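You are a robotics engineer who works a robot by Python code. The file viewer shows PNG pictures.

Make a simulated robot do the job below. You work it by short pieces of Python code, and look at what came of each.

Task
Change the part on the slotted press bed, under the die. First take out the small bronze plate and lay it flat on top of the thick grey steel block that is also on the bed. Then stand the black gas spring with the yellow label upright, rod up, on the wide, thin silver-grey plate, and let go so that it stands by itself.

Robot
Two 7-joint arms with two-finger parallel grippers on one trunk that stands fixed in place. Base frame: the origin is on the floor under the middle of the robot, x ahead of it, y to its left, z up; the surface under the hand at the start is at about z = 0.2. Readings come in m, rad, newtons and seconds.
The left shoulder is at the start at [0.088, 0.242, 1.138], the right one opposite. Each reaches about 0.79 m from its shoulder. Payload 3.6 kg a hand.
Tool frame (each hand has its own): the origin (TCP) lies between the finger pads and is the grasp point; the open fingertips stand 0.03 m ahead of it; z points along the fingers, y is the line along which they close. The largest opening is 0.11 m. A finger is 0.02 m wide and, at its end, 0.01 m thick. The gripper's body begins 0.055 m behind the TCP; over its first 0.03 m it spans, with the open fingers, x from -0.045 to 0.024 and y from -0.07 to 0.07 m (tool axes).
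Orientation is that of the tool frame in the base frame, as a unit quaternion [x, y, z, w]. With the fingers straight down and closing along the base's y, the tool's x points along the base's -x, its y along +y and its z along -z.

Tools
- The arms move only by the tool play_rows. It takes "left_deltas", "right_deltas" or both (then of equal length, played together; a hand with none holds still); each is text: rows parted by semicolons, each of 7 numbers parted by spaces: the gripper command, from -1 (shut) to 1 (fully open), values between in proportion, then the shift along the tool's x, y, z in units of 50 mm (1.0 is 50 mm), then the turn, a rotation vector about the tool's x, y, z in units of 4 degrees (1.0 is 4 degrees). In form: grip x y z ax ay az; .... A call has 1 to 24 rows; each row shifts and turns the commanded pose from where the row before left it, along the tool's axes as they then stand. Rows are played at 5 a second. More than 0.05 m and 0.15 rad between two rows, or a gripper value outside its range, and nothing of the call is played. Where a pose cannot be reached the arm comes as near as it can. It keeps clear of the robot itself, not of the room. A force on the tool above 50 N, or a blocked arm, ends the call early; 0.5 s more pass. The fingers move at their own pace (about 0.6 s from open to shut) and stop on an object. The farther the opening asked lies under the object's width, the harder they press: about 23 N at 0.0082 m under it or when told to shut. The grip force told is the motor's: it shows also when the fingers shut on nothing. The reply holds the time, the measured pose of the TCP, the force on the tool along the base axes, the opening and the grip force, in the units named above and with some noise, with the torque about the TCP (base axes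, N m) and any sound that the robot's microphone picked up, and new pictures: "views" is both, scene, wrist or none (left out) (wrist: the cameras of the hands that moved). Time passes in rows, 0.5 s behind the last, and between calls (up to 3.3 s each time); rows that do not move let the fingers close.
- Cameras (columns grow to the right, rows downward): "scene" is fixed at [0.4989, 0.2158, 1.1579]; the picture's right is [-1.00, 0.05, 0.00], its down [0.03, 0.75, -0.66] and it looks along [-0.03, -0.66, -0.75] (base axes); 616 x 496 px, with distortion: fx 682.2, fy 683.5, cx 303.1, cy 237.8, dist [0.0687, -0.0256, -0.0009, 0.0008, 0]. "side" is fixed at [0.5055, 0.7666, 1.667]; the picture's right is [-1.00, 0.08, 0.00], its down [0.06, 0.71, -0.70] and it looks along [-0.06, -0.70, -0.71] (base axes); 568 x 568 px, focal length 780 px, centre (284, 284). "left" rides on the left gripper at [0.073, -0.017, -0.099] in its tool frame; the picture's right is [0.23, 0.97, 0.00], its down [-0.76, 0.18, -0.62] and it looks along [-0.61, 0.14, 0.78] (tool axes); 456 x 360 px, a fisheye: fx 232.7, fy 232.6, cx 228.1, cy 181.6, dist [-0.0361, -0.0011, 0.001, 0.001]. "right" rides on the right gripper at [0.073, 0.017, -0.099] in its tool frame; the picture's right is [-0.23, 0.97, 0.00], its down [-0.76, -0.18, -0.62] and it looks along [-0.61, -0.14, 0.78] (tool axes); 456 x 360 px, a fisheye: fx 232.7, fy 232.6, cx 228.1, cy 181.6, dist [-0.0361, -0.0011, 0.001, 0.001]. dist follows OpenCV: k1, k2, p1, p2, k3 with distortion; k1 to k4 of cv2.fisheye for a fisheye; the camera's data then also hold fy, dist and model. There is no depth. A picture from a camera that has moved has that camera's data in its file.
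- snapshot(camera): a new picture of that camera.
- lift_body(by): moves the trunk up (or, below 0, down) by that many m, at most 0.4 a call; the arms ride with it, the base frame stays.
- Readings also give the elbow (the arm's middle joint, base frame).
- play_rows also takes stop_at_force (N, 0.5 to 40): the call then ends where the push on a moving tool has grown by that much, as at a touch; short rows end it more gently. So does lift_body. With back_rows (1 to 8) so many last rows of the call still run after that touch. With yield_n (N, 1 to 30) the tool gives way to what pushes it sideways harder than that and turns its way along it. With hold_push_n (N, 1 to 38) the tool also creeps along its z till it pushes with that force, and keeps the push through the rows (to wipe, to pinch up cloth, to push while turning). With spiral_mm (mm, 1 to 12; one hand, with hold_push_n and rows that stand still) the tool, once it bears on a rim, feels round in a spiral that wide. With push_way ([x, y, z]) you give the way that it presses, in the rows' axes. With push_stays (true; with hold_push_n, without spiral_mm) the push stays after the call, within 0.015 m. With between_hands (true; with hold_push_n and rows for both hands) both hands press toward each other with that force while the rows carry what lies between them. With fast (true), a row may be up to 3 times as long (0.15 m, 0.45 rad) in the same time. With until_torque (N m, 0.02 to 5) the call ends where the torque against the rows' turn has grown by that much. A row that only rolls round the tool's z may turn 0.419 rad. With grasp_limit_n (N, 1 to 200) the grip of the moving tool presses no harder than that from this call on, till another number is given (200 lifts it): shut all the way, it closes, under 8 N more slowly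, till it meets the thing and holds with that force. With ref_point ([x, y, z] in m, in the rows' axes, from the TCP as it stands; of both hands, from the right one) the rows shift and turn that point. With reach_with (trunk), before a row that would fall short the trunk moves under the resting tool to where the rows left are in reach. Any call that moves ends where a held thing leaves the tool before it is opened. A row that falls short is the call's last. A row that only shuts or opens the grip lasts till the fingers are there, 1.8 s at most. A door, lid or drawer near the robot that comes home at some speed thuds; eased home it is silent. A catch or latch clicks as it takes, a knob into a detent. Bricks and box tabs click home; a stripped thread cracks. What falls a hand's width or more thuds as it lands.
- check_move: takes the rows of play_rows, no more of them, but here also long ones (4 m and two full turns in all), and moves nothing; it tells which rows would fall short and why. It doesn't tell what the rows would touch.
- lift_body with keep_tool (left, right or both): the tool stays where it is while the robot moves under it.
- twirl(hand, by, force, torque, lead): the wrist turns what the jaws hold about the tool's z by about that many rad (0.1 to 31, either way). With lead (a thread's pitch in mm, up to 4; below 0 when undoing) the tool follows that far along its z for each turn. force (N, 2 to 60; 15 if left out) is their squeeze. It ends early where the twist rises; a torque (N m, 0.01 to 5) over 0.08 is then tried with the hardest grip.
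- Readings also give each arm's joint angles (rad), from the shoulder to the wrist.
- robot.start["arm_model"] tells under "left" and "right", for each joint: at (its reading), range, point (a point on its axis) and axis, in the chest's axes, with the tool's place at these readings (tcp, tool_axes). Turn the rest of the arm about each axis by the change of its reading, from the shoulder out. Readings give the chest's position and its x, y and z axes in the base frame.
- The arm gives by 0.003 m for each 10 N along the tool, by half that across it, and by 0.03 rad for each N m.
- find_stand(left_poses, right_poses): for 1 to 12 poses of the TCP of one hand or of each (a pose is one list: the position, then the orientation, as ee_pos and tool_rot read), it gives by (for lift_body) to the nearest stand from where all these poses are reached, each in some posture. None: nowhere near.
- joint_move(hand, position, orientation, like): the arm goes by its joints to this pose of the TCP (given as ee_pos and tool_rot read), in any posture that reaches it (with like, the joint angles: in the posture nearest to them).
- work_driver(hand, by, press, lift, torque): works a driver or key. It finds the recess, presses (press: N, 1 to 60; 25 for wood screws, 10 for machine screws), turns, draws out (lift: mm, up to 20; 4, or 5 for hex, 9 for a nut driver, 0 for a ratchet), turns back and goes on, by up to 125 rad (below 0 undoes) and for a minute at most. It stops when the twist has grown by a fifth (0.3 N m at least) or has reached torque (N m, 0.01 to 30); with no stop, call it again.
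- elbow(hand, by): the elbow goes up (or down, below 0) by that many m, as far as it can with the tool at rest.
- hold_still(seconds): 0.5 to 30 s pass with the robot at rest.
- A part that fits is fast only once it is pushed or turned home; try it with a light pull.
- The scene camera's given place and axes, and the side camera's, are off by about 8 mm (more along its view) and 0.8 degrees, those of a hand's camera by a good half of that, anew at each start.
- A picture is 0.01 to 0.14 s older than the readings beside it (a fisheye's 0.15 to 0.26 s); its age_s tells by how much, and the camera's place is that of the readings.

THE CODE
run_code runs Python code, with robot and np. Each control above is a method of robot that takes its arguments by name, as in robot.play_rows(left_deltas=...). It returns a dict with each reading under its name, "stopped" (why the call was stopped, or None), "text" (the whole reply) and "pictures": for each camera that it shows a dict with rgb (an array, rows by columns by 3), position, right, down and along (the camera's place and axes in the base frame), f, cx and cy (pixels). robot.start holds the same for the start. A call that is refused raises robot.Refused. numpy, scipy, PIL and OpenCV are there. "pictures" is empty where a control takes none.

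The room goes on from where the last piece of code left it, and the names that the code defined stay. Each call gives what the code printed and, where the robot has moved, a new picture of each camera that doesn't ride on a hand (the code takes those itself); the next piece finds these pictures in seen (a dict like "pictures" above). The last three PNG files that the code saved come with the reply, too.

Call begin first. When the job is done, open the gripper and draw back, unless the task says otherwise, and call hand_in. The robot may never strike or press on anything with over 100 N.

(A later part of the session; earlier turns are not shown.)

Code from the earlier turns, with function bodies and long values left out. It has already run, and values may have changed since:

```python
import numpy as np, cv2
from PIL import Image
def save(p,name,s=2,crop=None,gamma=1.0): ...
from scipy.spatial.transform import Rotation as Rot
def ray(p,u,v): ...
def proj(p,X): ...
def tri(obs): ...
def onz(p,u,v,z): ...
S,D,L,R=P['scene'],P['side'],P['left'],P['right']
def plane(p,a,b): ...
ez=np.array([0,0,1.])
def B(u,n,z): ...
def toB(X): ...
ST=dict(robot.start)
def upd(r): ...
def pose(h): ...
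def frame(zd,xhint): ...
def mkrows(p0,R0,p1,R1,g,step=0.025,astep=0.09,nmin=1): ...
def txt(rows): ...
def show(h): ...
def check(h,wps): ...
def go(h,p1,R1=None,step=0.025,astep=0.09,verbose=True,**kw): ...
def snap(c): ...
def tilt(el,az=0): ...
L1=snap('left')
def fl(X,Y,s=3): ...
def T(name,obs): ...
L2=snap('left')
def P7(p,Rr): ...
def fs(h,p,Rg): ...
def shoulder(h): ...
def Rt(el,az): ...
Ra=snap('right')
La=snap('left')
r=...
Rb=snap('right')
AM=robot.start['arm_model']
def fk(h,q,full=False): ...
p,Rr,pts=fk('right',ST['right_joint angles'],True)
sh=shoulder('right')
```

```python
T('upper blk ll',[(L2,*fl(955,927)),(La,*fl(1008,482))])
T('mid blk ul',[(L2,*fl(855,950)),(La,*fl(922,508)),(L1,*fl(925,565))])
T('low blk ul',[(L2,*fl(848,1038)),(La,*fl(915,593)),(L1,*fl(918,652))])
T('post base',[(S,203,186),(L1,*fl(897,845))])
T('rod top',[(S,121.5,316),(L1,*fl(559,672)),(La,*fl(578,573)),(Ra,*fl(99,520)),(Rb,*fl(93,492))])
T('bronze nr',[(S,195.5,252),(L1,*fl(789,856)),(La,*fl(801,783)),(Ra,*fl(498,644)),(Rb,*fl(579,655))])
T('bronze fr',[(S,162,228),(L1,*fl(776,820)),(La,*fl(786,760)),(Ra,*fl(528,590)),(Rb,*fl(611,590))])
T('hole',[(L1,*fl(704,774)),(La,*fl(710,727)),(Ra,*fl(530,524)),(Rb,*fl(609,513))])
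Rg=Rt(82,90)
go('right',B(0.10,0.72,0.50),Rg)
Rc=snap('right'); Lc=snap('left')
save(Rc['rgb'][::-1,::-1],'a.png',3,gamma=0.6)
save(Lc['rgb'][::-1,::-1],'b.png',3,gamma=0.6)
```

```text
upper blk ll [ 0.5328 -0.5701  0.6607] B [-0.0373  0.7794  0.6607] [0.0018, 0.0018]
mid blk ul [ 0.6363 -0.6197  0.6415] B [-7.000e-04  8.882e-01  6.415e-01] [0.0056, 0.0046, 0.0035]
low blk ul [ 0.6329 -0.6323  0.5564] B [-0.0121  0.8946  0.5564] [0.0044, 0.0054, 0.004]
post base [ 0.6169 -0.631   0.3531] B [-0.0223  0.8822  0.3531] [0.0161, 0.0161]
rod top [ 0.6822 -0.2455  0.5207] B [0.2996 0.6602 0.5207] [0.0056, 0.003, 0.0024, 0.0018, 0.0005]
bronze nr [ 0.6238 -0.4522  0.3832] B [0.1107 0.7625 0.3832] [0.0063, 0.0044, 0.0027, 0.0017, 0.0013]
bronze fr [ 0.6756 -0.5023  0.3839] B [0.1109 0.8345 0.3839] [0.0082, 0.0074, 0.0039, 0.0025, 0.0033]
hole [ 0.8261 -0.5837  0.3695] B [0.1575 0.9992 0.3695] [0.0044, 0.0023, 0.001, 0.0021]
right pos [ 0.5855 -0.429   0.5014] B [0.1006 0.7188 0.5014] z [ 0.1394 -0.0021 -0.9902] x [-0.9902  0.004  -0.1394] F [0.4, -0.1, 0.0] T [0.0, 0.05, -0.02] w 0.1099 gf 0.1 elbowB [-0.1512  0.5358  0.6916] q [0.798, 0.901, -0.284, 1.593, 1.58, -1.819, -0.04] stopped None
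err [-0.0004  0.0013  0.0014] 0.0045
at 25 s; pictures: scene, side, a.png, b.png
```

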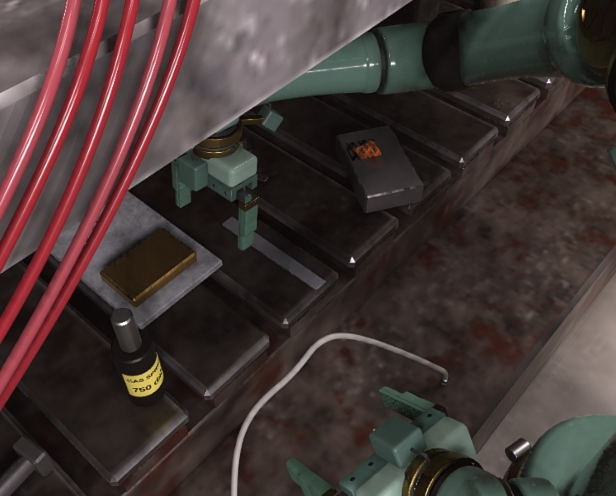

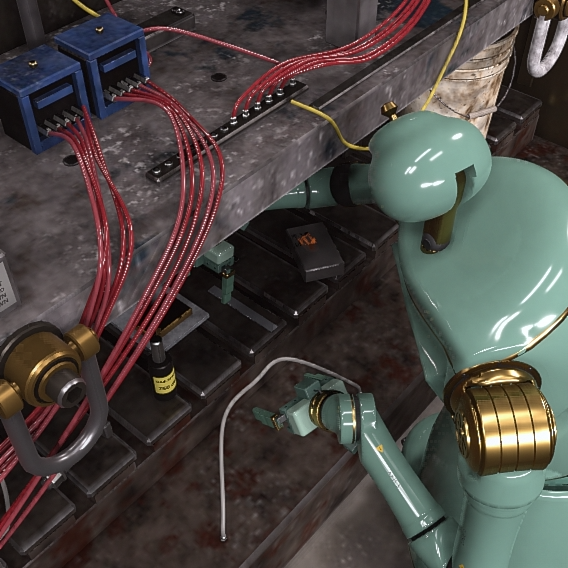

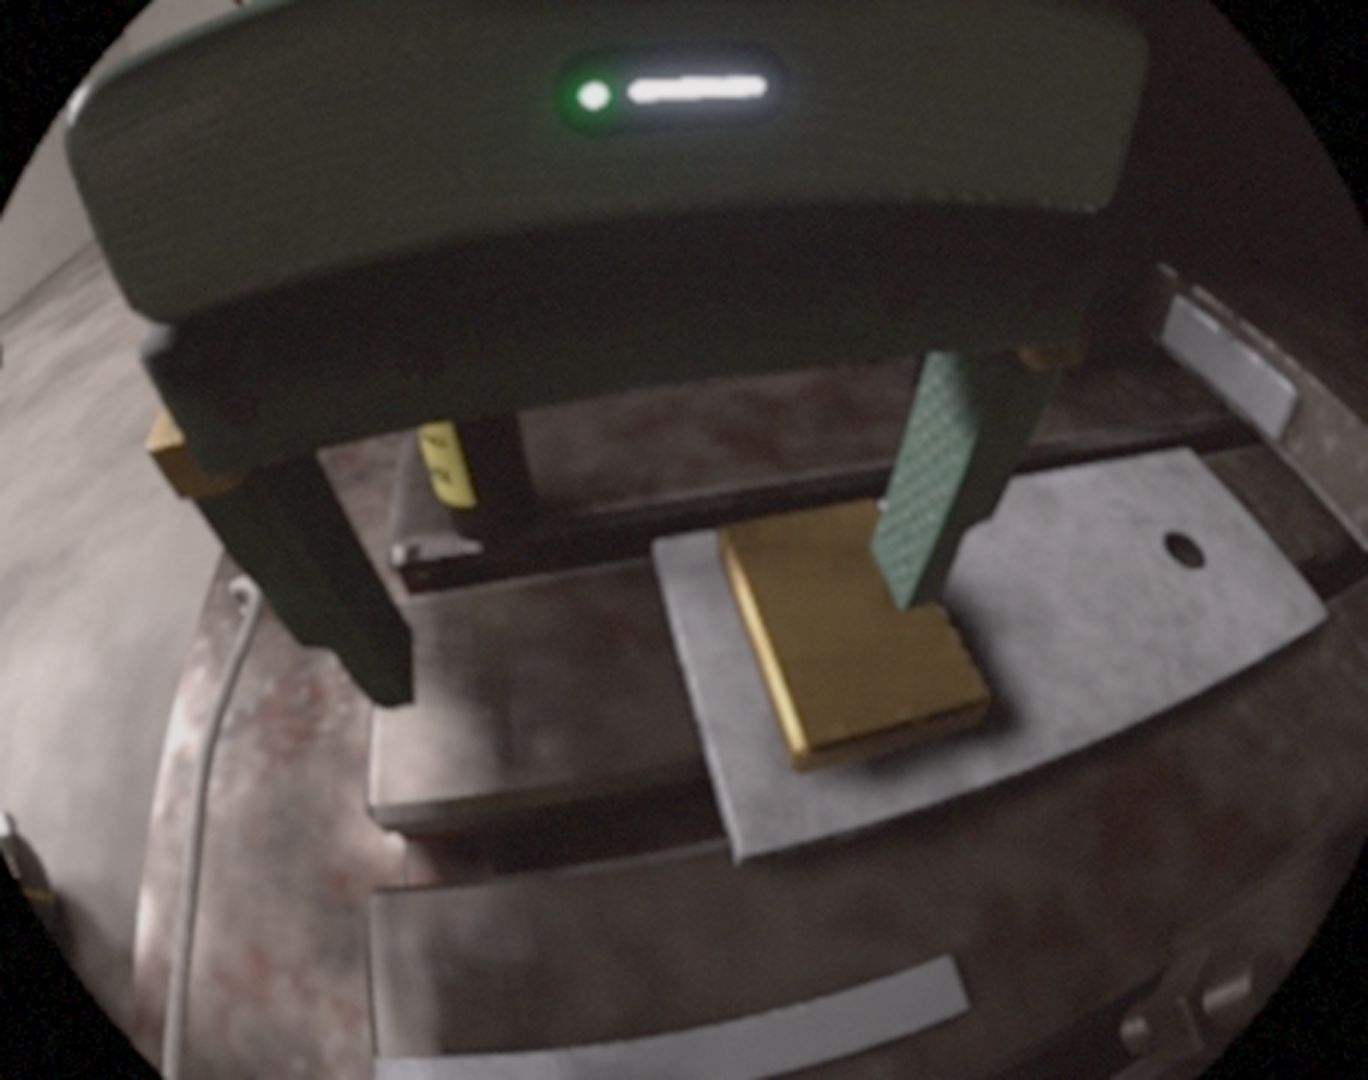

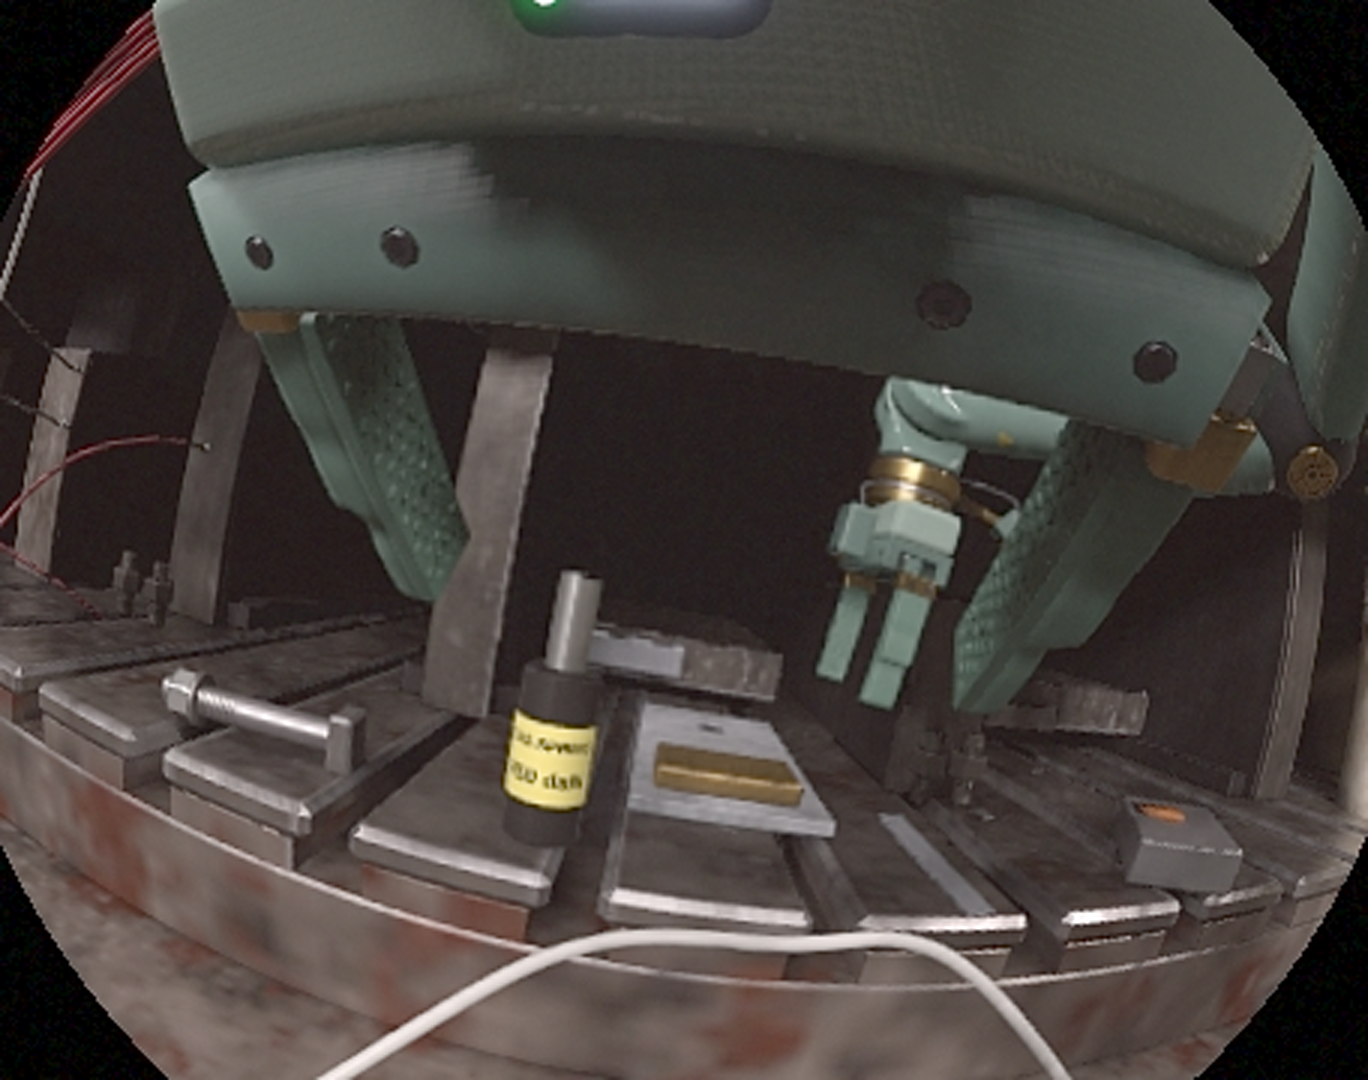

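```python
go('right',B(0.02,0.60,0.51),Rt(60,20))
r=check('right',[(B(-0.06,0.58,0.56),Rt(20,-5))])
if 'every row' in r['text']:
    go('right',B(-0.06,0.58,0.56),Rt(20,-5))
Rd=snap('right'); print(toB(Rd['position']))
save(Rd['rgb'][::-1,::-1],'a.png',3,gamma=0.5)
save(np.hstack([L2['rgb'][::-1,::-1][200:360,250:400],L1['rgb'][::-1,::-1][110:270,250:400]]),'b.png',6,gamma=0.45)
```

```text
right pos [ 0.4441 -0.4022  0.5114] B [0.0213 0.5988 0.5114] z [ 0.1644  0.4772 -0.8633] x [-0.2883 -0.8137 -0.5047] F [-0.4, 0.4, 0.2] T [-0.02, 0.0, -0.02] w 0.1099 gf 0.1 elbowB [-0.2524  0.3426  0.6583] q [-0.093, 0.585, 0.244, 2.367, 0.747, -1.574, 1.173] stopped None
err [0.     0.0018 0.0014] 0.0127
every row is in reach
right pos [ 0.3752 -0.4506  0.5582] B [-0.0615  0.5831  0.5582] z [-0.0769  0.9358 -0.3441] x [ 0.0246 -0.3432 -0.9389] F [-0.1, 0.0, -0.2] T [-0.02, -0.03, -0.03] w 0.1099 gf 0.0 elbowB [-0.2034  0.1658  0.6651] q [-0.36, 0.037, 0.288, 2.41, -0.606, -0.869, 1.447] stopped None
err [ 0.0012 -0.0032 -0.0018] 0.0077
[-0.0348  0.4657  0.523 ]
at 31 s; pictures: scene, side, a.png, b.png
```

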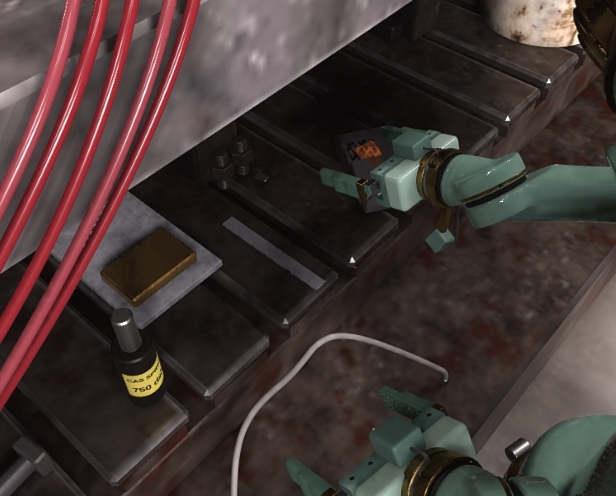

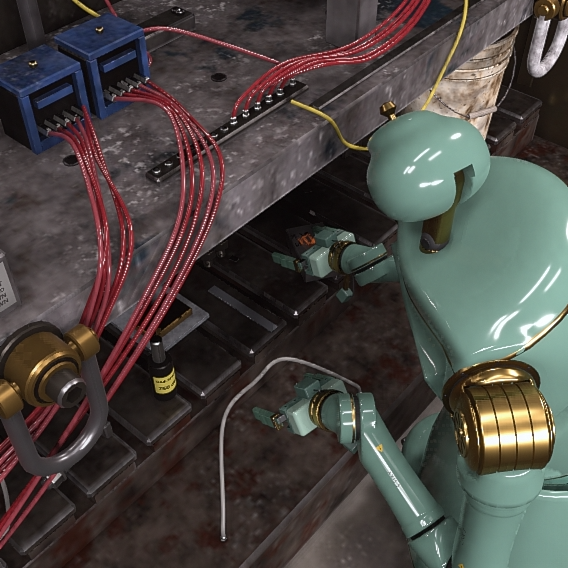

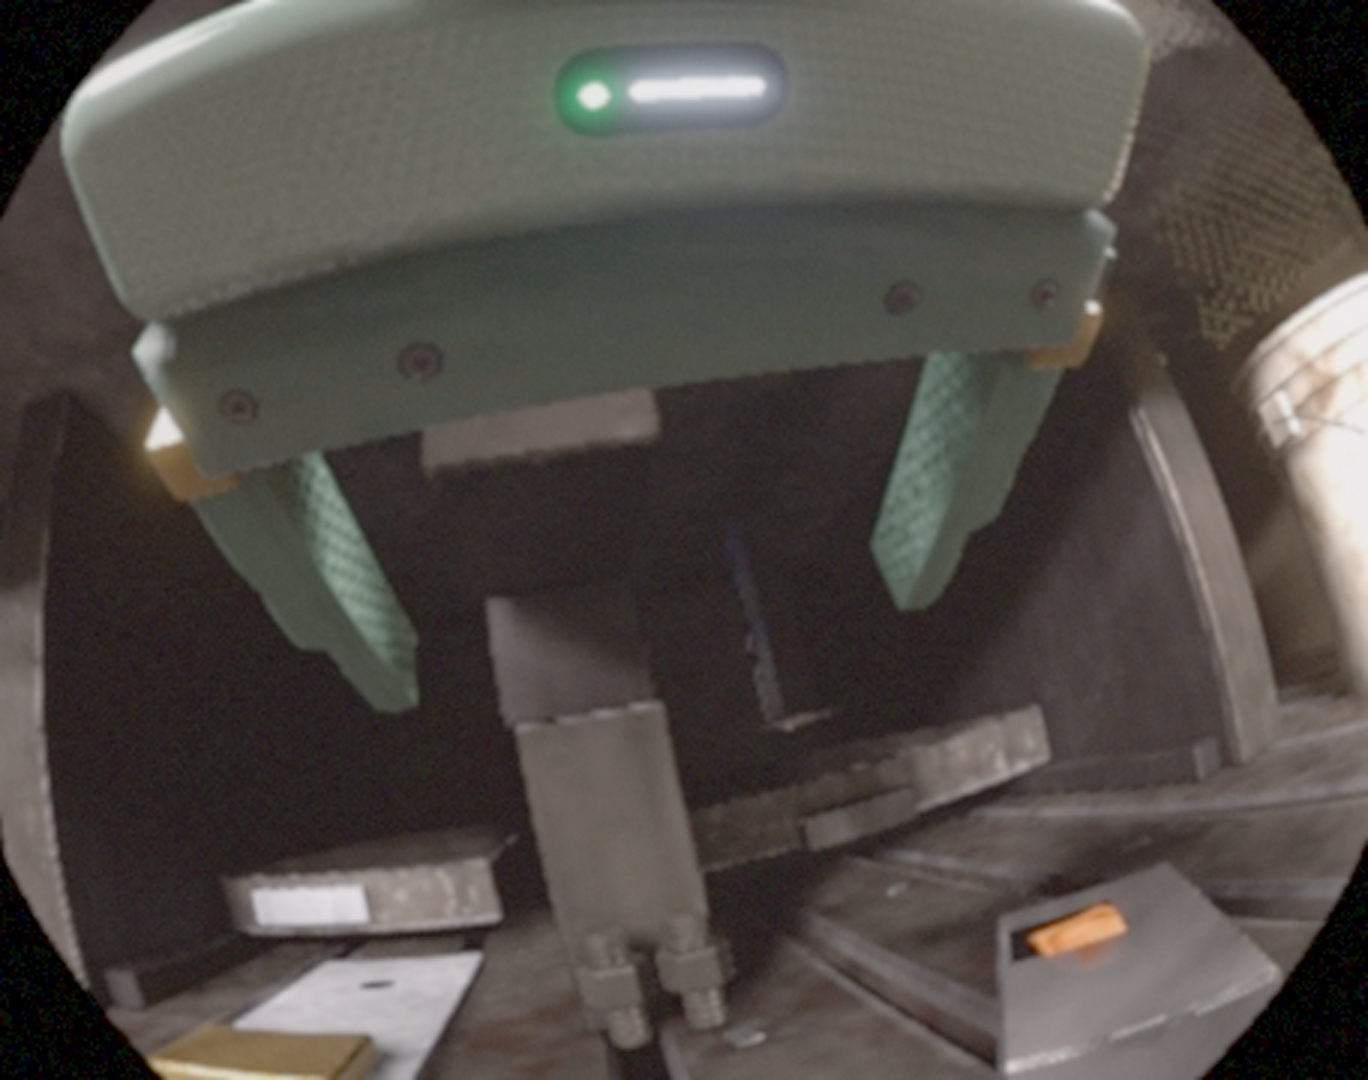

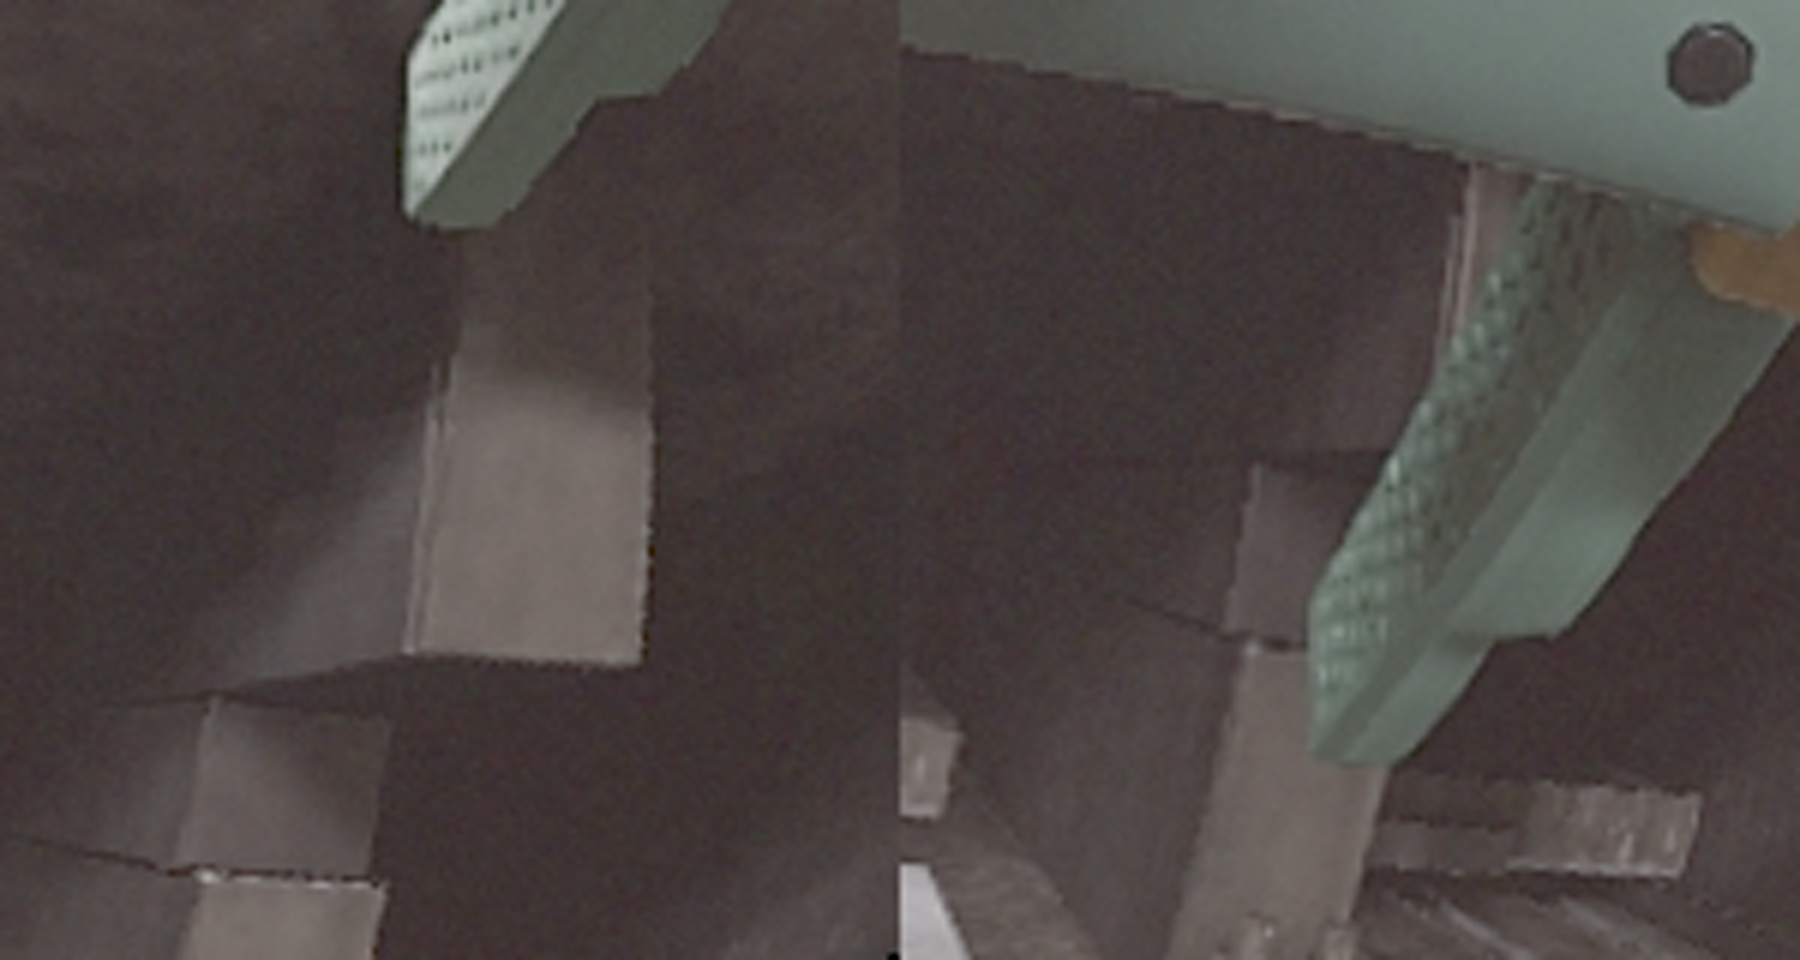

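```python
T('upper ll',[(L2,*fl(955,927)),(Rd,*fl(424,472))])
T('upper lr',[(L2,*fl(1071,932)),(Rd,*fl(661,436))])
T('mid ul',[(L2,*fl(855,950)),(Rd,*fl(487,598))])
T('low ul',[(L2,*fl(848,1038)),(Rd,*fl(516,728))])
T('blk nl',[(L1,*fl(1126,919)),(Ra,*fl(986,736)),(Rb,*fl(1182,795)),(Rd,*fl(1003,1068))])
T('blk nr',[(L1,*fl(1228,928)),(Ra,*fl(1194,778)),(Rd,*fl(1281,973))])
T('blk fl',[(L1,*fl(1122,861)),(Ra,*fl(1050,582)),(Rb,*fl(1212,603)),(Rd,*fl(999,914))])
T('blk fr',[(L1,*fl(1200,869)),(Ra,*fl(1196,603)),(Rd,*fl(1167,863))])
T('br nr',[(Ra,*fl(498,644)),(Rb,*fl(579,655)),(Rc,*fl(800,752)),(La,*fl(801,783))])
T('br fr',[(Ra,*fl(528,590)),(Rb,*fl(611,590)),(Rc,*fl(990,692)),(Rd,*fl(371,1037))])
T('br nl',[(L1,*fl(644,836)),(La,*fl(656,762)),(Rc,*fl(721,527))])
T('silver nr',[(Ra,*fl(532,695)),(Rb,*fl(618,722)),(Rc,*fl(738,855)),(La,*fl(835,824))])
T('silver fr',[(Ra,*fl(627,486)),(Rb,*fl(714,477)),(Rc,*fl(1327,610)),(Rd,*fl(482,953))])
T('silver nl',[(Ra,*fl(313,686)),(Rb,*fl(352,703)),(Rc,*fl(653,542)),(La,*fl(628,793))])
T('silver fl',[(Ra,*fl(486,497)),(Rb,*fl(556,482)),(Rc,*fl(1189,449)),(La,*fl(643,703))])
# fingertip check of the right camera
p,Rr=pose('right')
for y in (-0.055,0.055):
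    for x in(-0.01,0.01):
        uv=proj(Rd,p+Rr.apply([x,y,0.03])); print(x,y,((455.5-uv[0])*3-.5).round(),((359.5-uv[1])*3-.5).round())
```

```text
upper ll [ 0.512  -0.4954  0.6471] B [0.0018 0.7124 0.6471] [0.0032, 0.0032]
upper lr [ 0.4374 -0.5552  0.6448] B [-0.0931  0.7006  0.6448] [0.0056, 0.0056]
mid ul [ 0.643  -0.63    0.6447] B [-0.0034  0.9002  0.6447] [0.004, 0.004]
low ul [ 0.6299 -0.6247  0.5579] B [-0.0087  0.8871  0.5579] [0.0031, 0.0031]
blk nl [ 0.3591 -0.5336  0.397 ] B [-0.1322  0.6294  0.397 ] [0.0087, 0.0018, 0.0058, 0.0035]
blk nr [ 0.2676 -0.5535  0.3985] B [-0.2102  0.5777  0.3985] [0.0075, 0.0035, 0.0041]
blk fl [ 0.3829 -0.6484  0.4098] B [-0.1979  0.7265  0.4098] [0.0105, 0.0032, 0.0084, 0.0033]
blk fr [ 0.2995 -0.6701  0.4094] B [-0.2716  0.6819  0.4094] [0.0077, 0.0038, 0.0058]
br nr [ 0.6188 -0.4484  0.3863] B [0.1099 0.7562 0.3863] [0.0029, 0.0005, 0.0029, 0.0005]
br fr [ 0.6734 -0.4998  0.3846] B [0.1112 0.8312 0.3846] [0.0026, 0.0018, 0.0037, 0.0032]
br nl [ 0.7001 -0.3682  0.3865] B [0.2241 0.7586 0.3865] [0.0012, 0.0014, 0.0011]
silver nr [ 0.5827 -0.4466  0.3663] B [0.0861 0.7291 0.3663] [0.0027, 0.0011, 0.0037, 0.003]
silver fr [ 0.8332 -0.6974  0.3686] B [0.0809 1.0835 0.3686] [0.0035, 0.0032, 0.0063, 0.0039]
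silver nl [ 0.6939 -0.3383  0.3667] B [0.2412 0.7333 0.3667] [0.0035, 0.0012, 0.0022, 0.0021]
silver fl [ 0.945  -0.5913  0.3673] B [0.2349 1.0897 0.3673] [0.0039, 0.0011, 0.0028, 0.0029]
-0.01 -0.055 893.0 550.0
0.01 -0.055 926.0 618.0
-0.01 0.055 431.0 639.0
0.01 0.055 435.0 719.0
at 31 s; pictures: none, as the robot has not moved
```

```python
from scipy.optimize import least_squares
CAM={'S':(S,'scene'),'D':(D,'side'),'L':(L,'left'),'L1':(L1,'left'),'L2':(L2,'left'),'La':(La,'left'),'R':(R,'right'),'Ra':(Ra,'right'),'Rb':(Rb,'right'),'Rc':(Rc,'right'),'Rd':(Rd,'right')}
def c4(x0,y0,X,Y,s=4): return (x0+(X+.5)/s-.5,y0+(Y+.5)/s-.5)
OBS={
'rod':{'S':c4(40,150,328,665),'D':c4(0,120,470,660,3),'L1':fl(559,672),'La':fl(578,573),'Ra':fl(99,520),'Rb':fl(93,492)},
'br_nr':{'S':c4(40,150,622,410),'D':c4(0,120,574,566,3),'L1':fl(789,856),'La':fl(801,783),'Ra':fl(498,644),'Rb':fl(579,655),'Rc':fl(800,752)},
'br_fr':{'S':c4(40,150,488,312),'L1':fl(776,820),'La':fl(786,760),'Ra':fl(528,590),'Rb':fl(611,590),'Rc':fl(990,692),'Rd':fl(371,1037)},
'br_nl':{'S':c4(40,150,378,602),'L1':fl(644,836),'La':fl(656,762),'Rc':fl(721,527)},
'br_fl':{'S':c4(40,150,241,492),'L1':fl(647,805),'La':fl(657,744),'Rb':fl(441,591)},
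'si_nr':{'S':c4(40,150,730,447),'D':c4(0,120,626,584,3),'L1':fl(821,895),'Ra':fl(532,695),'Rb':fl(618,722),'Rc':fl(738,855),'La':fl(835,824)},
'si_fr':{'L1':fl(765,762),'Ra':fl(627,486),'Rb':fl(714,477),'Rc':fl(1327,610),'Rd':fl(482,953)},
'si_nl':{'S':c4(40,150,402,708),'L1':fl(616,870),'Ra':fl(313,686),'Rb':fl(352,703),'Rc':fl(653,542),'La':fl(628,793)},
'si_fl':{'L1':fl(637,745),'Ra':fl(486,497),'Rb':fl(556,482),'Rc':fl(1189,449),'La':fl(643,703)},
'hole':{'L1':fl(704,774),'La':fl(710,727),'Ra':fl(530,524),'Rb':fl(609,513),'Rc':fl(1184,550),'Rd':fl(377,985)},
'bk_nl':{'S':c4(280,80,345,467),'D':c4(0,120,915,450,3),'L1':fl(1126,919),'La':fl(1140,843),'Ra':fl(986,736),'Rb':fl(1182,795),'Rd':fl(1003,1068)},
'bk_nr':{'S':c4(280,80,571,423),'D':c4(0,120,1031,430,3),'L1':fl(1228,928),'La':fl(1242,852),'Ra':fl(1194,778),'Rd':fl(1281,973)},
'bk_fl':{'S':c4(280,80,233,219),'D':c4(0,120,863,323,3),'L1':fl(1122,861),'La':fl(1126,796),'Ra':fl(1050,582),'Rb':fl(1212,603),'Rd':fl(999,914)},
'bk_fr':{'S':(388,126),'D':c4(0,120,965,309,3),'L1':fl(1200,869),'Ra':fl(1196,603),'Rd':fl(1167,863)},
'orange':{'S':c4(280,80,352,278),'D':c4(0,120,921,359,3),'L1':fl(1152,880),'La':fl(1161,812),'Ra':fl(1096,633),'Rb':fl(1272,667),'Rd':fl(1078,929),'R':(83.8,177.8)},
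'st_fl':{'S':c4(40,150,728,297),'D':c4(0,120,624,512,3),'L1':fl(867,879),'La':fl(878,813),'Ra':fl(637,646),'Rb':fl(745,664),'Rc':fl(948,955)},
'st_fr':{'S':c4(40,150,768,265),'D':c4(0,120,643,496,3),'L1':fl(890,880),'La':fl(900,815),'Ra':fl(672,645),'Rb':fl(788,663),'Rc':fl(970,1007)},
'up_ll':{'L2':fl(955,927),'Rd':fl(424,472),'La':fl(1008,482)},
'up_lr':{'L2':fl(1071,932),'Rd':fl(661,436)},
'mid':{'L2':fl(855,950),'Rd':fl(487,598),'La':fl(922,508),'L1':fl(925,565)},
'low':{'L2':fl(848,1038),'Rd':fl(516,728),'La':fl(915,593),'L1':fl(918,652)},
'chip':{'S':c4(280,80,338,15),'D':c4(0,120,927,215,3),'L1':fl(1182,856),'Ra':fl(1197,556),'Rb':fl(1114,498)},
}
del OBS['chip']
def adj(p,o):
    q=dict(p); M=np.column_stack([p['right'],p['down'],p['along']])
    q['position']=np.array(p['position'])+M@o[:3]; M2=M@Rot.from_rotvec(o[3:6]).as_matrix()
    q['right'],q['down'],q['along']=M2.T; return q
names=list(OBS); cams=['scene','side','left','right']; pics=list(CAM)
X0=np.array([tri([(CAM[k][0],*uv) for k,uv in OBS[n].items()])[0] for n in names])
sig={'scene':[.006,.006,.01,.01,.01,.01],'side':[.006,.006,.01,.01,.01,.01],'left':[.003]*3+[.006]*3,'right':[.003]*3+[.006]*3}
def res(x,det=False):
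    O={c:x[6*i:6*i+6] for i,c in enumerate(cams)}; E=x[24:24+3*len(pics)].reshape(-1,3); X=x[24+3*len(pics):].reshape(-1,3); r=[]
    A={k:adj(CAM[k][0],O[CAM[k][1]]+np.r_[0,0,0,E[i]]) for i,k in enumerate(pics)}
    for i,n in enumerate(names):
        for k,uv in OBS[n].items():
            e=proj(A[k],X[i])-uv; r+=list(e/0.7)
            if det and np.linalg.norm(e)>1.5: print(n,k,e.round(1))
    for c in cams: r+=list(O[c]/sig[c])
    r+=list(E.ravel()/0.0015)
    return np.array(r)
sol=least_squares(res,np.r_[np.zeros(24+3*len(pics)),X0.ravel()],loss='soft_l1',x_scale=0.01)
res(sol.x,True)
OFF={c:sol.x[6*i:6*i+6] for i,c in enumerate(cams)}
for c in cams: print(c,OFF[c].round(4))
PT={n:X for n,X in zip(names,sol.x[24+3*len(pics):].reshape(-1,3))}
for n in names: print(n,toB(PT[n]))
def cal(p,c): return adj(p,OFF[c])
p,Rr=pose('right')
for y in (-0.055,0.055):
    for x in(-0.01,0.01):
        uv=proj(cal(Rd,'right'),p+Rr.apply([x,y,0.03])); print(x,y,((455.5-uv[0])*3-.5).round(),((359.5-uv[1])*3-.5).round())
BOX={'upper':([-0.10,0.70,0.64],[0.005,1.3,0.9]),'post':([-0.10,0.88,0.3],[0.0,1.3,0.65]),'die':([-2,0.445,0.86],[2,2,1.0]),'postL':([0.385,0.84,0.3],[0.46,1.3,0.9])}
def clear(q=None,h='right'):
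    q=ST[h+'_joint angles'] if q is None else q
    p,Rr,pts=fk(h,q,True); pts=[toB(x) for x in pts]
    segs={'upperarm':(pts[2],pts[3]),'fore0':(pts[3],pts[4]),'fore':(pts[4],pts[5]),'wrist':(pts[5],pts[5]),'hand':(pts[5],toB(p-0.06*Rr.apply([0,0,1])))}
    out={}
    for bn,(lo,hi) in BOX.items():
        best=(9,'')
        for sn,(a,b) in segs.items():
            Q=a+np.linspace(0,1,30)[:,None]*(b-a); d=np.linalg.norm(np.maximum(np.maximum(np.array(lo)-Q,Q-np.array(hi)),0),axis=1).min()
            if d<best[0]: best=(round(float(d),3),sn)
        out[bn]=best
    return out
print('axis distances earlier',clear([0.798, 0.901, -0.284, 1.593, 1.58, -1.819, -0.04]))
print([toB(x) for x in fk('right',[0.798, 0.901, -0.284, 1.593, 1.58, -1.819, -0.04],True)[2]])
```

```text
br_fr L1 [ 0.3 -1.5]
br_fr Rc [ 0.3 -1.6]
si_fr Rc [-0.5 -1.6]
si_nl Ra [ 0.1 -1.8]
bk_nr Ra [ 0.8 -1.4]
bk_fl D [-0.9  1.5]
bk_fl L1 [1.4 1.7]
bk_fr Ra [ 1.2 -0.9]
low La [-1.6  0.2]
scene [-0.0001 -0.0012 -0.002  -0.0008  0.005   0.0113]
side [-0.0025 -0.002  -0.0028  0.0008 -0.0023  0.0001]
left [-0.0007 -0.0024 -0.002  -0.0008  0.0119  0.0005]
right [-0.0051 -0.0016 -0.0079 -0.0041  0.0034  0.0001]
rod [0.3011 0.6566 0.521 ]
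br_nr [0.1112 0.7631 0.3801]
br_fr [0.1114 0.8393 0.3798]
br_nl [0.2281 0.7642 0.3804]
br_fl [0.2283 0.8393 0.3801]
si_nr [0.0864 0.7342 0.3602]
si_fr [0.0808 1.1003 0.3639]
si_nl [0.2454 0.7358 0.3613]
si_fl [0.2419 1.1112 0.3608]
hole [0.1626 1.02   0.3613]
bk_nl [-0.1436  0.6388  0.3853]
bk_nr [-0.2221  0.5828  0.3881]
bk_fl [-0.2276  0.7642  0.39  ]
bk_fr [-0.304   0.7118  0.3901]
orange [-0.2299  0.7027  0.3889]
st_fl [0.0291 0.7939 0.3536]
st_fr [0.0064 0.7946 0.3531]
up_ll [0.0025 0.7156 0.6453]
up_lr [-0.0964  0.7087  0.6441]
mid [-0.0024  0.9084  0.6412]
low [-0.0086  0.8994  0.5531]
-0.01 -0.055 867.0 546.0
0.01 -0.055 898.0 611.0
-0.01 0.055 425.0 629.0
0.01 0.055 428.0 705.0
axis distances earlier {'upper': (0.023, 'fore'), 'post': (0.179, 'hand'), 'die': (0.073, 'upperarm'), 'postL': (0.317, 'hand')}
[array([0.0167, 0.2658, 0.8791]), array([-0.032 ,  0.3132,  0.8791]), array([-0.0743,  0.375 ,  0.823 ]), array([-0.1493,  0.5361,  0.6928]), array([-0.0863,  0.6083,  0.6795]), array([0.0744, 0.7198, 0.6883]), array([0.082 , 0.7196, 0.6339])]
at 31 s; pictures: none, as the robot has not moved
```

```python
go('right',B(0.04,0.60,0.49),Rt(60,25)); print(clear())
go('right',B(0.15,0.64,0.46),Rt(80,80)); print(clear())
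r=upd(robot.elbow(hand='right',by=-0.06)); show('right'); print(clear())
```

```text
right pos [ 0.4575 -0.3889  0.489 ] B [0.0401 0.5991 0.489 ] z [ 0.2129  0.4557 -0.8643] x [-0.3633 -0.7842 -0.503 ] F [-0.9, 0.0, 0.6] T [-0.02, -0.01, -0.03] w 0.1099 gf 0.0 elbowB [-0.246   0.3568  0.6512] q [-0.049, 0.614, 0.152, 2.29, 0.7, -1.464, 1.091] stopped None
err [-0.0005  0.0007 -0.001 ] 0.0041
{'upper': (0.161, 'hand'), 'post': (0.31, 'hand'), 'die': (0.133, 'upperarm'), 'postL': (0.447, 'hand')}
right pos [ 0.5633 -0.3378  0.4599] B [0.1505 0.6393 0.4599] z [ 0.1688  0.0263 -0.9853] x [-0.9702 -0.1718 -0.1708] F [0.7, 0.4, -0.5] T [0.03, 0.01, -0.01] w 0.1099 gf 0.0 elbowB [-0.1441  0.5073  0.6579] q [0.702, 0.789, -0.382, 1.785, 1.361, -1.733, 0.326] stopped None
err [-0.0001  0.0008 -0.0001] 0.0046
{'upper': (0.105, 'fore'), 'post': (0.274, 'fore'), 'die': (0.089, 'upperarm'), 'postL': (0.317, 'hand')}
right pos [ 0.5632 -0.3378  0.4604] B [0.1505 0.6393 0.4604] z [ 0.1732  0.0265 -0.9845] x [-0.9691 -0.1736 -0.1752] F [0.5, 0.2, 0.9] T [-0.01, -0.02, 0.02] w 0.1099 gf 0.1 elbowB [-0.0898  0.4423  0.5975] q [0.614, 0.44, -0.01, 1.785, 1.25, -2.073, 0.201] stopped None
{'upper': (0.124, 'fore'), 'post': (0.273, 'fore'), 'die': (0.12, 'upperarm'), 'postL': (0.317, 'hand')}
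at 37 s; pictures: scene, side
```

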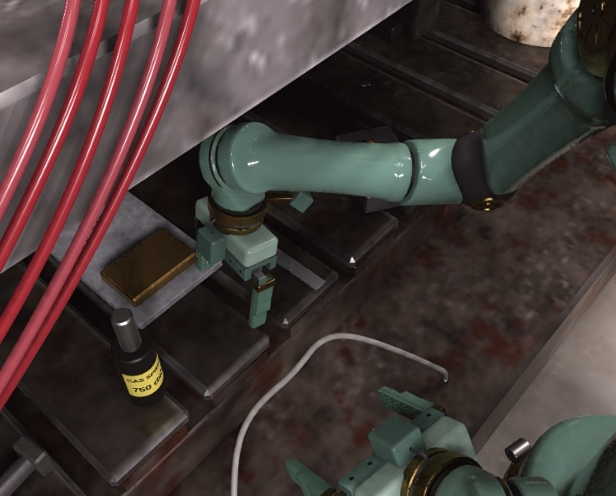

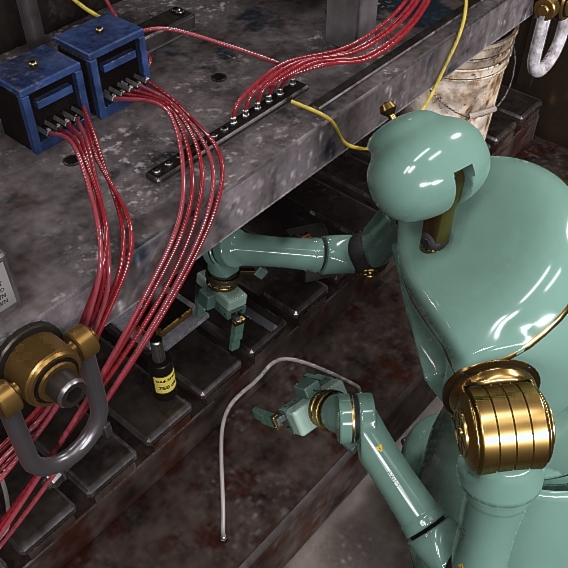

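```python
Rg=Rt(84,90); zt=Rg.apply([0,0,1])
cen=B(0.1697,0.8015,0.370)
for nn in (0.70,0.75,0.8015):
    go('right',B(0.166,nn,0.44),Rg,step=0.02); c=clear(); print(c)
    if c['upper'][0]<0.07: break
Re=snap('right'); Le=snap('left')
def mark(p,c,pts,name,flip=True,s=3,gamma=0.6,crop=None):
    q=cal(p,c); im=(255*(p['rgb']/255.)**gamma).astype(np.uint8); im=cv2.resize(im,None,fx=s,fy=s,interpolation=cv2.INTER_CUBIC)
    for X in pts:
        uv=(proj(q,X)+.5)*s-.5; cv2.drawMarker(im,(int(round(uv[0])),int(round(uv[1]))),(0,255,255),cv2.MARKER_CROSS,10,1)
    if flip: im=im[::-1,::-1]
    if crop: im=im[crop[1]:crop[3],crop[0]:crop[2]]
    Image.fromarray(np.ascontiguousarray(im)).save(name)
def tips(h='right'):
    p,Rr=pose(h); w=ST[h+'_gripper_width']/2
    return [p+Rr.apply([x,y,0.03]) for x in(-.01,.01) for y in(-w,w)]
brp=[PT[k] for k in('br_nr','br_fr','br_nl','br_fl')]
mark(Re,'right',brp+tips(),'a.png'); mark(Le,'left',brp+tips(),'b.png',s=5,crop=(700,600,1700,1500))
```

```text
right pos [ 0.6179 -0.371   0.4412] B [0.1648 0.7016 0.4412] z [ 9.94e-02  5.00e-04 -9.95e-01] x [-0.995   0.0052 -0.0994] F [-0.3, 1.1, 0.4] T [-0.03, -0.03, -0.05] w 0.1099 gf 0.1 elbowB [-0.0513  0.4909  0.6213] q [0.852, 0.463, -0.105, 1.412, 1.201, -1.984, -0.122] stopped None
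err [ 0.0003 -0.002   0.0012] 0.0073
{'upper': (0.1, 'fore'), 'post': (0.231, 'hand'), 'die': (0.105, 'upperarm'), 'postL': (0.265, 'hand')}
right pos [ 0.654  -0.4033  0.4394] B [0.1668 0.75   0.4394] z [ 0.1049  0.0033 -0.9945] x [-0.9945 -0.0036 -0.1049] F [0.0, 0.6, 0.4] T [0.0, -0.01, 0.01] w 0.1099 gf 0.0 elbowB [-0.0254  0.5169  0.6405] q [1.0, 0.471, -0.12, 1.168, 1.154, -1.878, -0.276] stopped None
err [ 0.0006  0.0006 -0.0006] 0.0049
{'upper': (0.081, 'fore'), 'post': (0.198, 'fore'), 'die': (0.094, 'upperarm'), 'postL': (0.242, 'hand')}
right pos [ 0.6895 -0.441   0.4393] B [0.1645 0.8018 0.4393] z [ 0.1088 -0.006  -0.994 ] x [-0.9941 -0.0015 -0.1088] F [-0.2, 0.4, 0.0] T [0.01, 0.01, 0.0] w 0.1099 gf 0.0 elbowB [0.0066 0.5528 0.6787] q [1.222, 0.473, -0.154, 0.785, 1.087, -1.717, -0.511] stopped None
err [-0.0008 -0.0012 -0.0007] 0.0075
{'upper': (0.066, 'fore'), 'post': (0.163, 'fore'), 'die': (0.076, 'upperarm'), 'postL': (0.23, 'hand')}
at 41 s; pictures: scene, side, a.png, b.png
```

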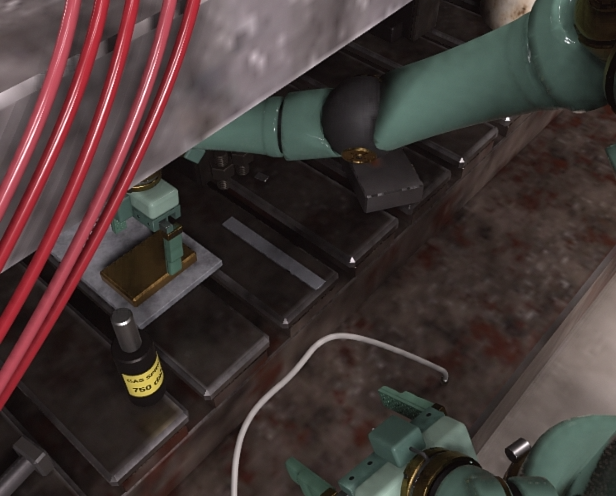

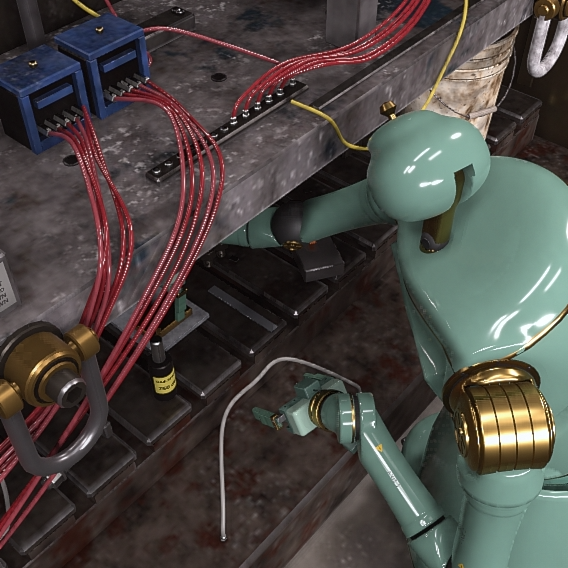

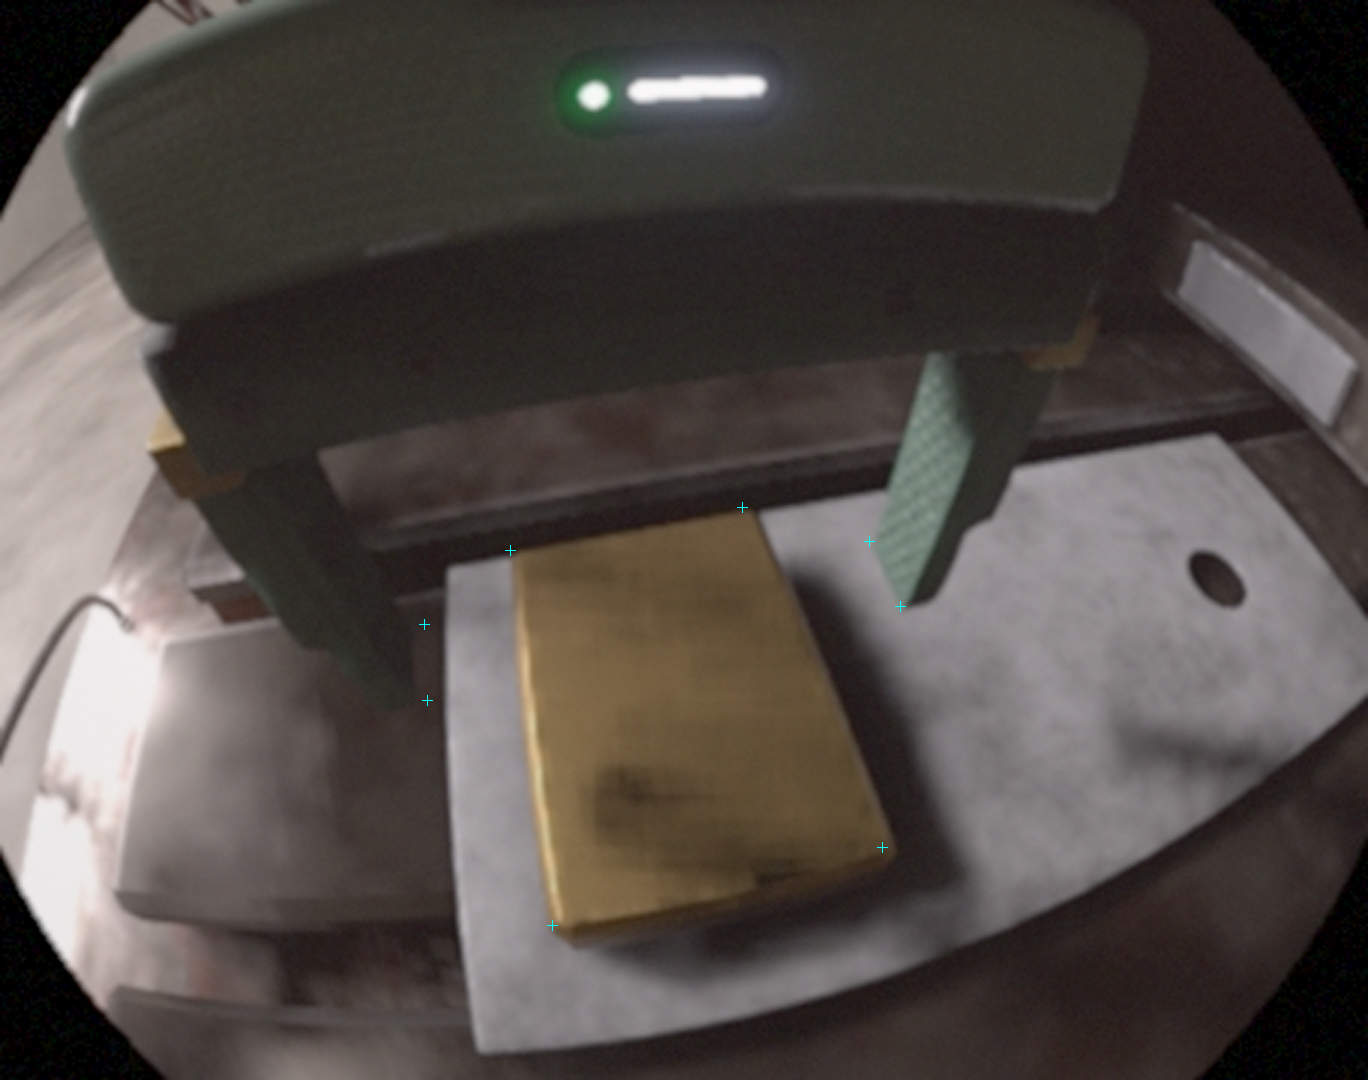

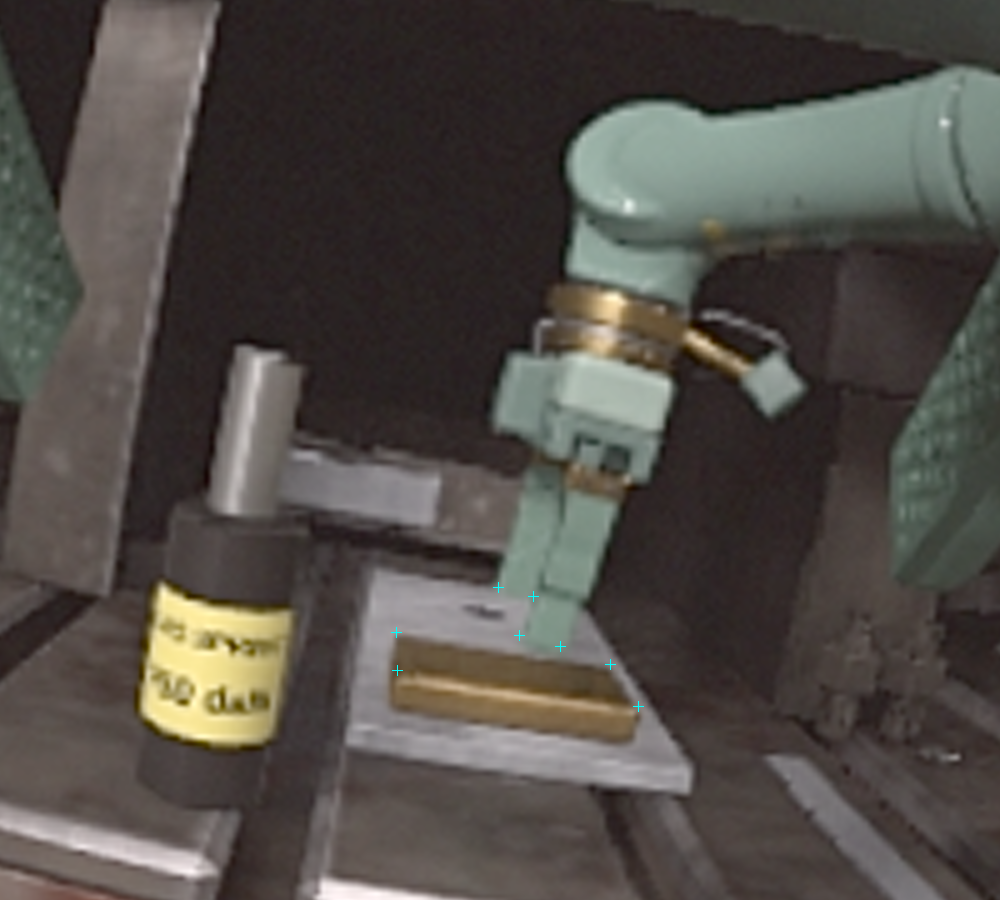

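```python
go('right',B(0.168,0.804,0.415),Rg,step=0.012)
r=go('right',B(0.168,0.804,0.385),Rg,step=0.003,stop_at_force=4); print(clear())
Re=snap('right'); Le=snap('left')
mark(Re,'right',brp+tips(),'a.png'); mark(Le,'left',brp+tips(),'b.png',s=5,crop=(700,600,1700,1500))
```

```text
right pos [ 0.693  -0.4386  0.4142] B [0.1687 0.8026 0.4142] z [ 0.1031  0.0026 -0.9947] x [-0.9947 -0.0055 -0.1031] F [0.5, 0.2, -0.5] T [0.02, 0.0, -0.01] w 0.1099 gf 0.1 elbowB [0.0274 0.5564 0.6875] q [1.278, 0.442, -0.195, 0.614, 1.019, -1.567, -0.611] stopped None
err [-0.0005  0.0015 -0.0008] 0.0063
STOP time: 44.4
left_ee_pos: [0.4319, -0.0718, 0.5391]
left_tool_rot: [0.406, 0.788, -0.208, 0.414]
left_contact_force: [0.8, 1.1, 0.2]
left_torque: [-0.05, 0.0, 0.05]
left_gripper_width: 0.1101
left_gripper_force: 0.1
left_joint angles: [0.471, 0.241, -0.988, 2.187, 0.307, -1.161, 0.407]
left_elbow: [0.1956, 0.2915, 0.5702]
right_ee_pos: [0.695, -0.4401, 0.3927]
right_tool_rot: [-0.39, 0.919, 0.02, 0.049]
right_contact_force: [0.9, -0.4, 2.1]
right_torque: [0.06, 0.1, 0.03]
right_gripper_width: 0.1098
right_gripper_force: 0.0
right_joint angles: [1.381, 0.405, -0.23, 0.351, 0.967, -1.386, -0.771]
right_elbow: [0.4383, -0.3583, 0.7098]
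right joints allow a turn about the tool's z of: [3.84, -2.269]
trunk travel left (down, up): [-0.002, 0.761]
chest position: [0.1851, 0.0009, 0.8885]
chest axes: [[0.8576, 0.0, -0.5144], [0.0, 1.0, 0.0], [0.5144, 0.0, 0.8576]]
stopped in row 10 (right hand): the force on the tool changed by as much as was asked; the commanded pose now lies on the row's line, as far along as the tool got
right pos [ 0.695  -0.4401  0.3927] B [0.169  0.8051 0.3927] z [ 0.1057  0.0011 -0.9944] x [-0.9944  0.0034 -0.1057] F [0.9, -0.4, 2.1] T [0.06, 0.1, 0.03] w 0.1098 gf 0.0 elbowB [0.0487 0.564  0.7098] q [1.381, 0.405, -0.23, 0.351, 0.967, -1.386, -0.771] stopped stopped in row 10 (right hand): the force on the tool changed by as much as was asked; the commanded pose now lies on the row's line, as far along as the tool got
err [ 0.0015 -0.      0.0077] 0.0038
{'upper': (0.085, 'fore'), 'post': (0.168, 'hand'), 'die': (0.065, 'upperarm'), 'postL': (0.225, 'hand')}
at 44 s; pictures: scene, side, a.png, b.png
```

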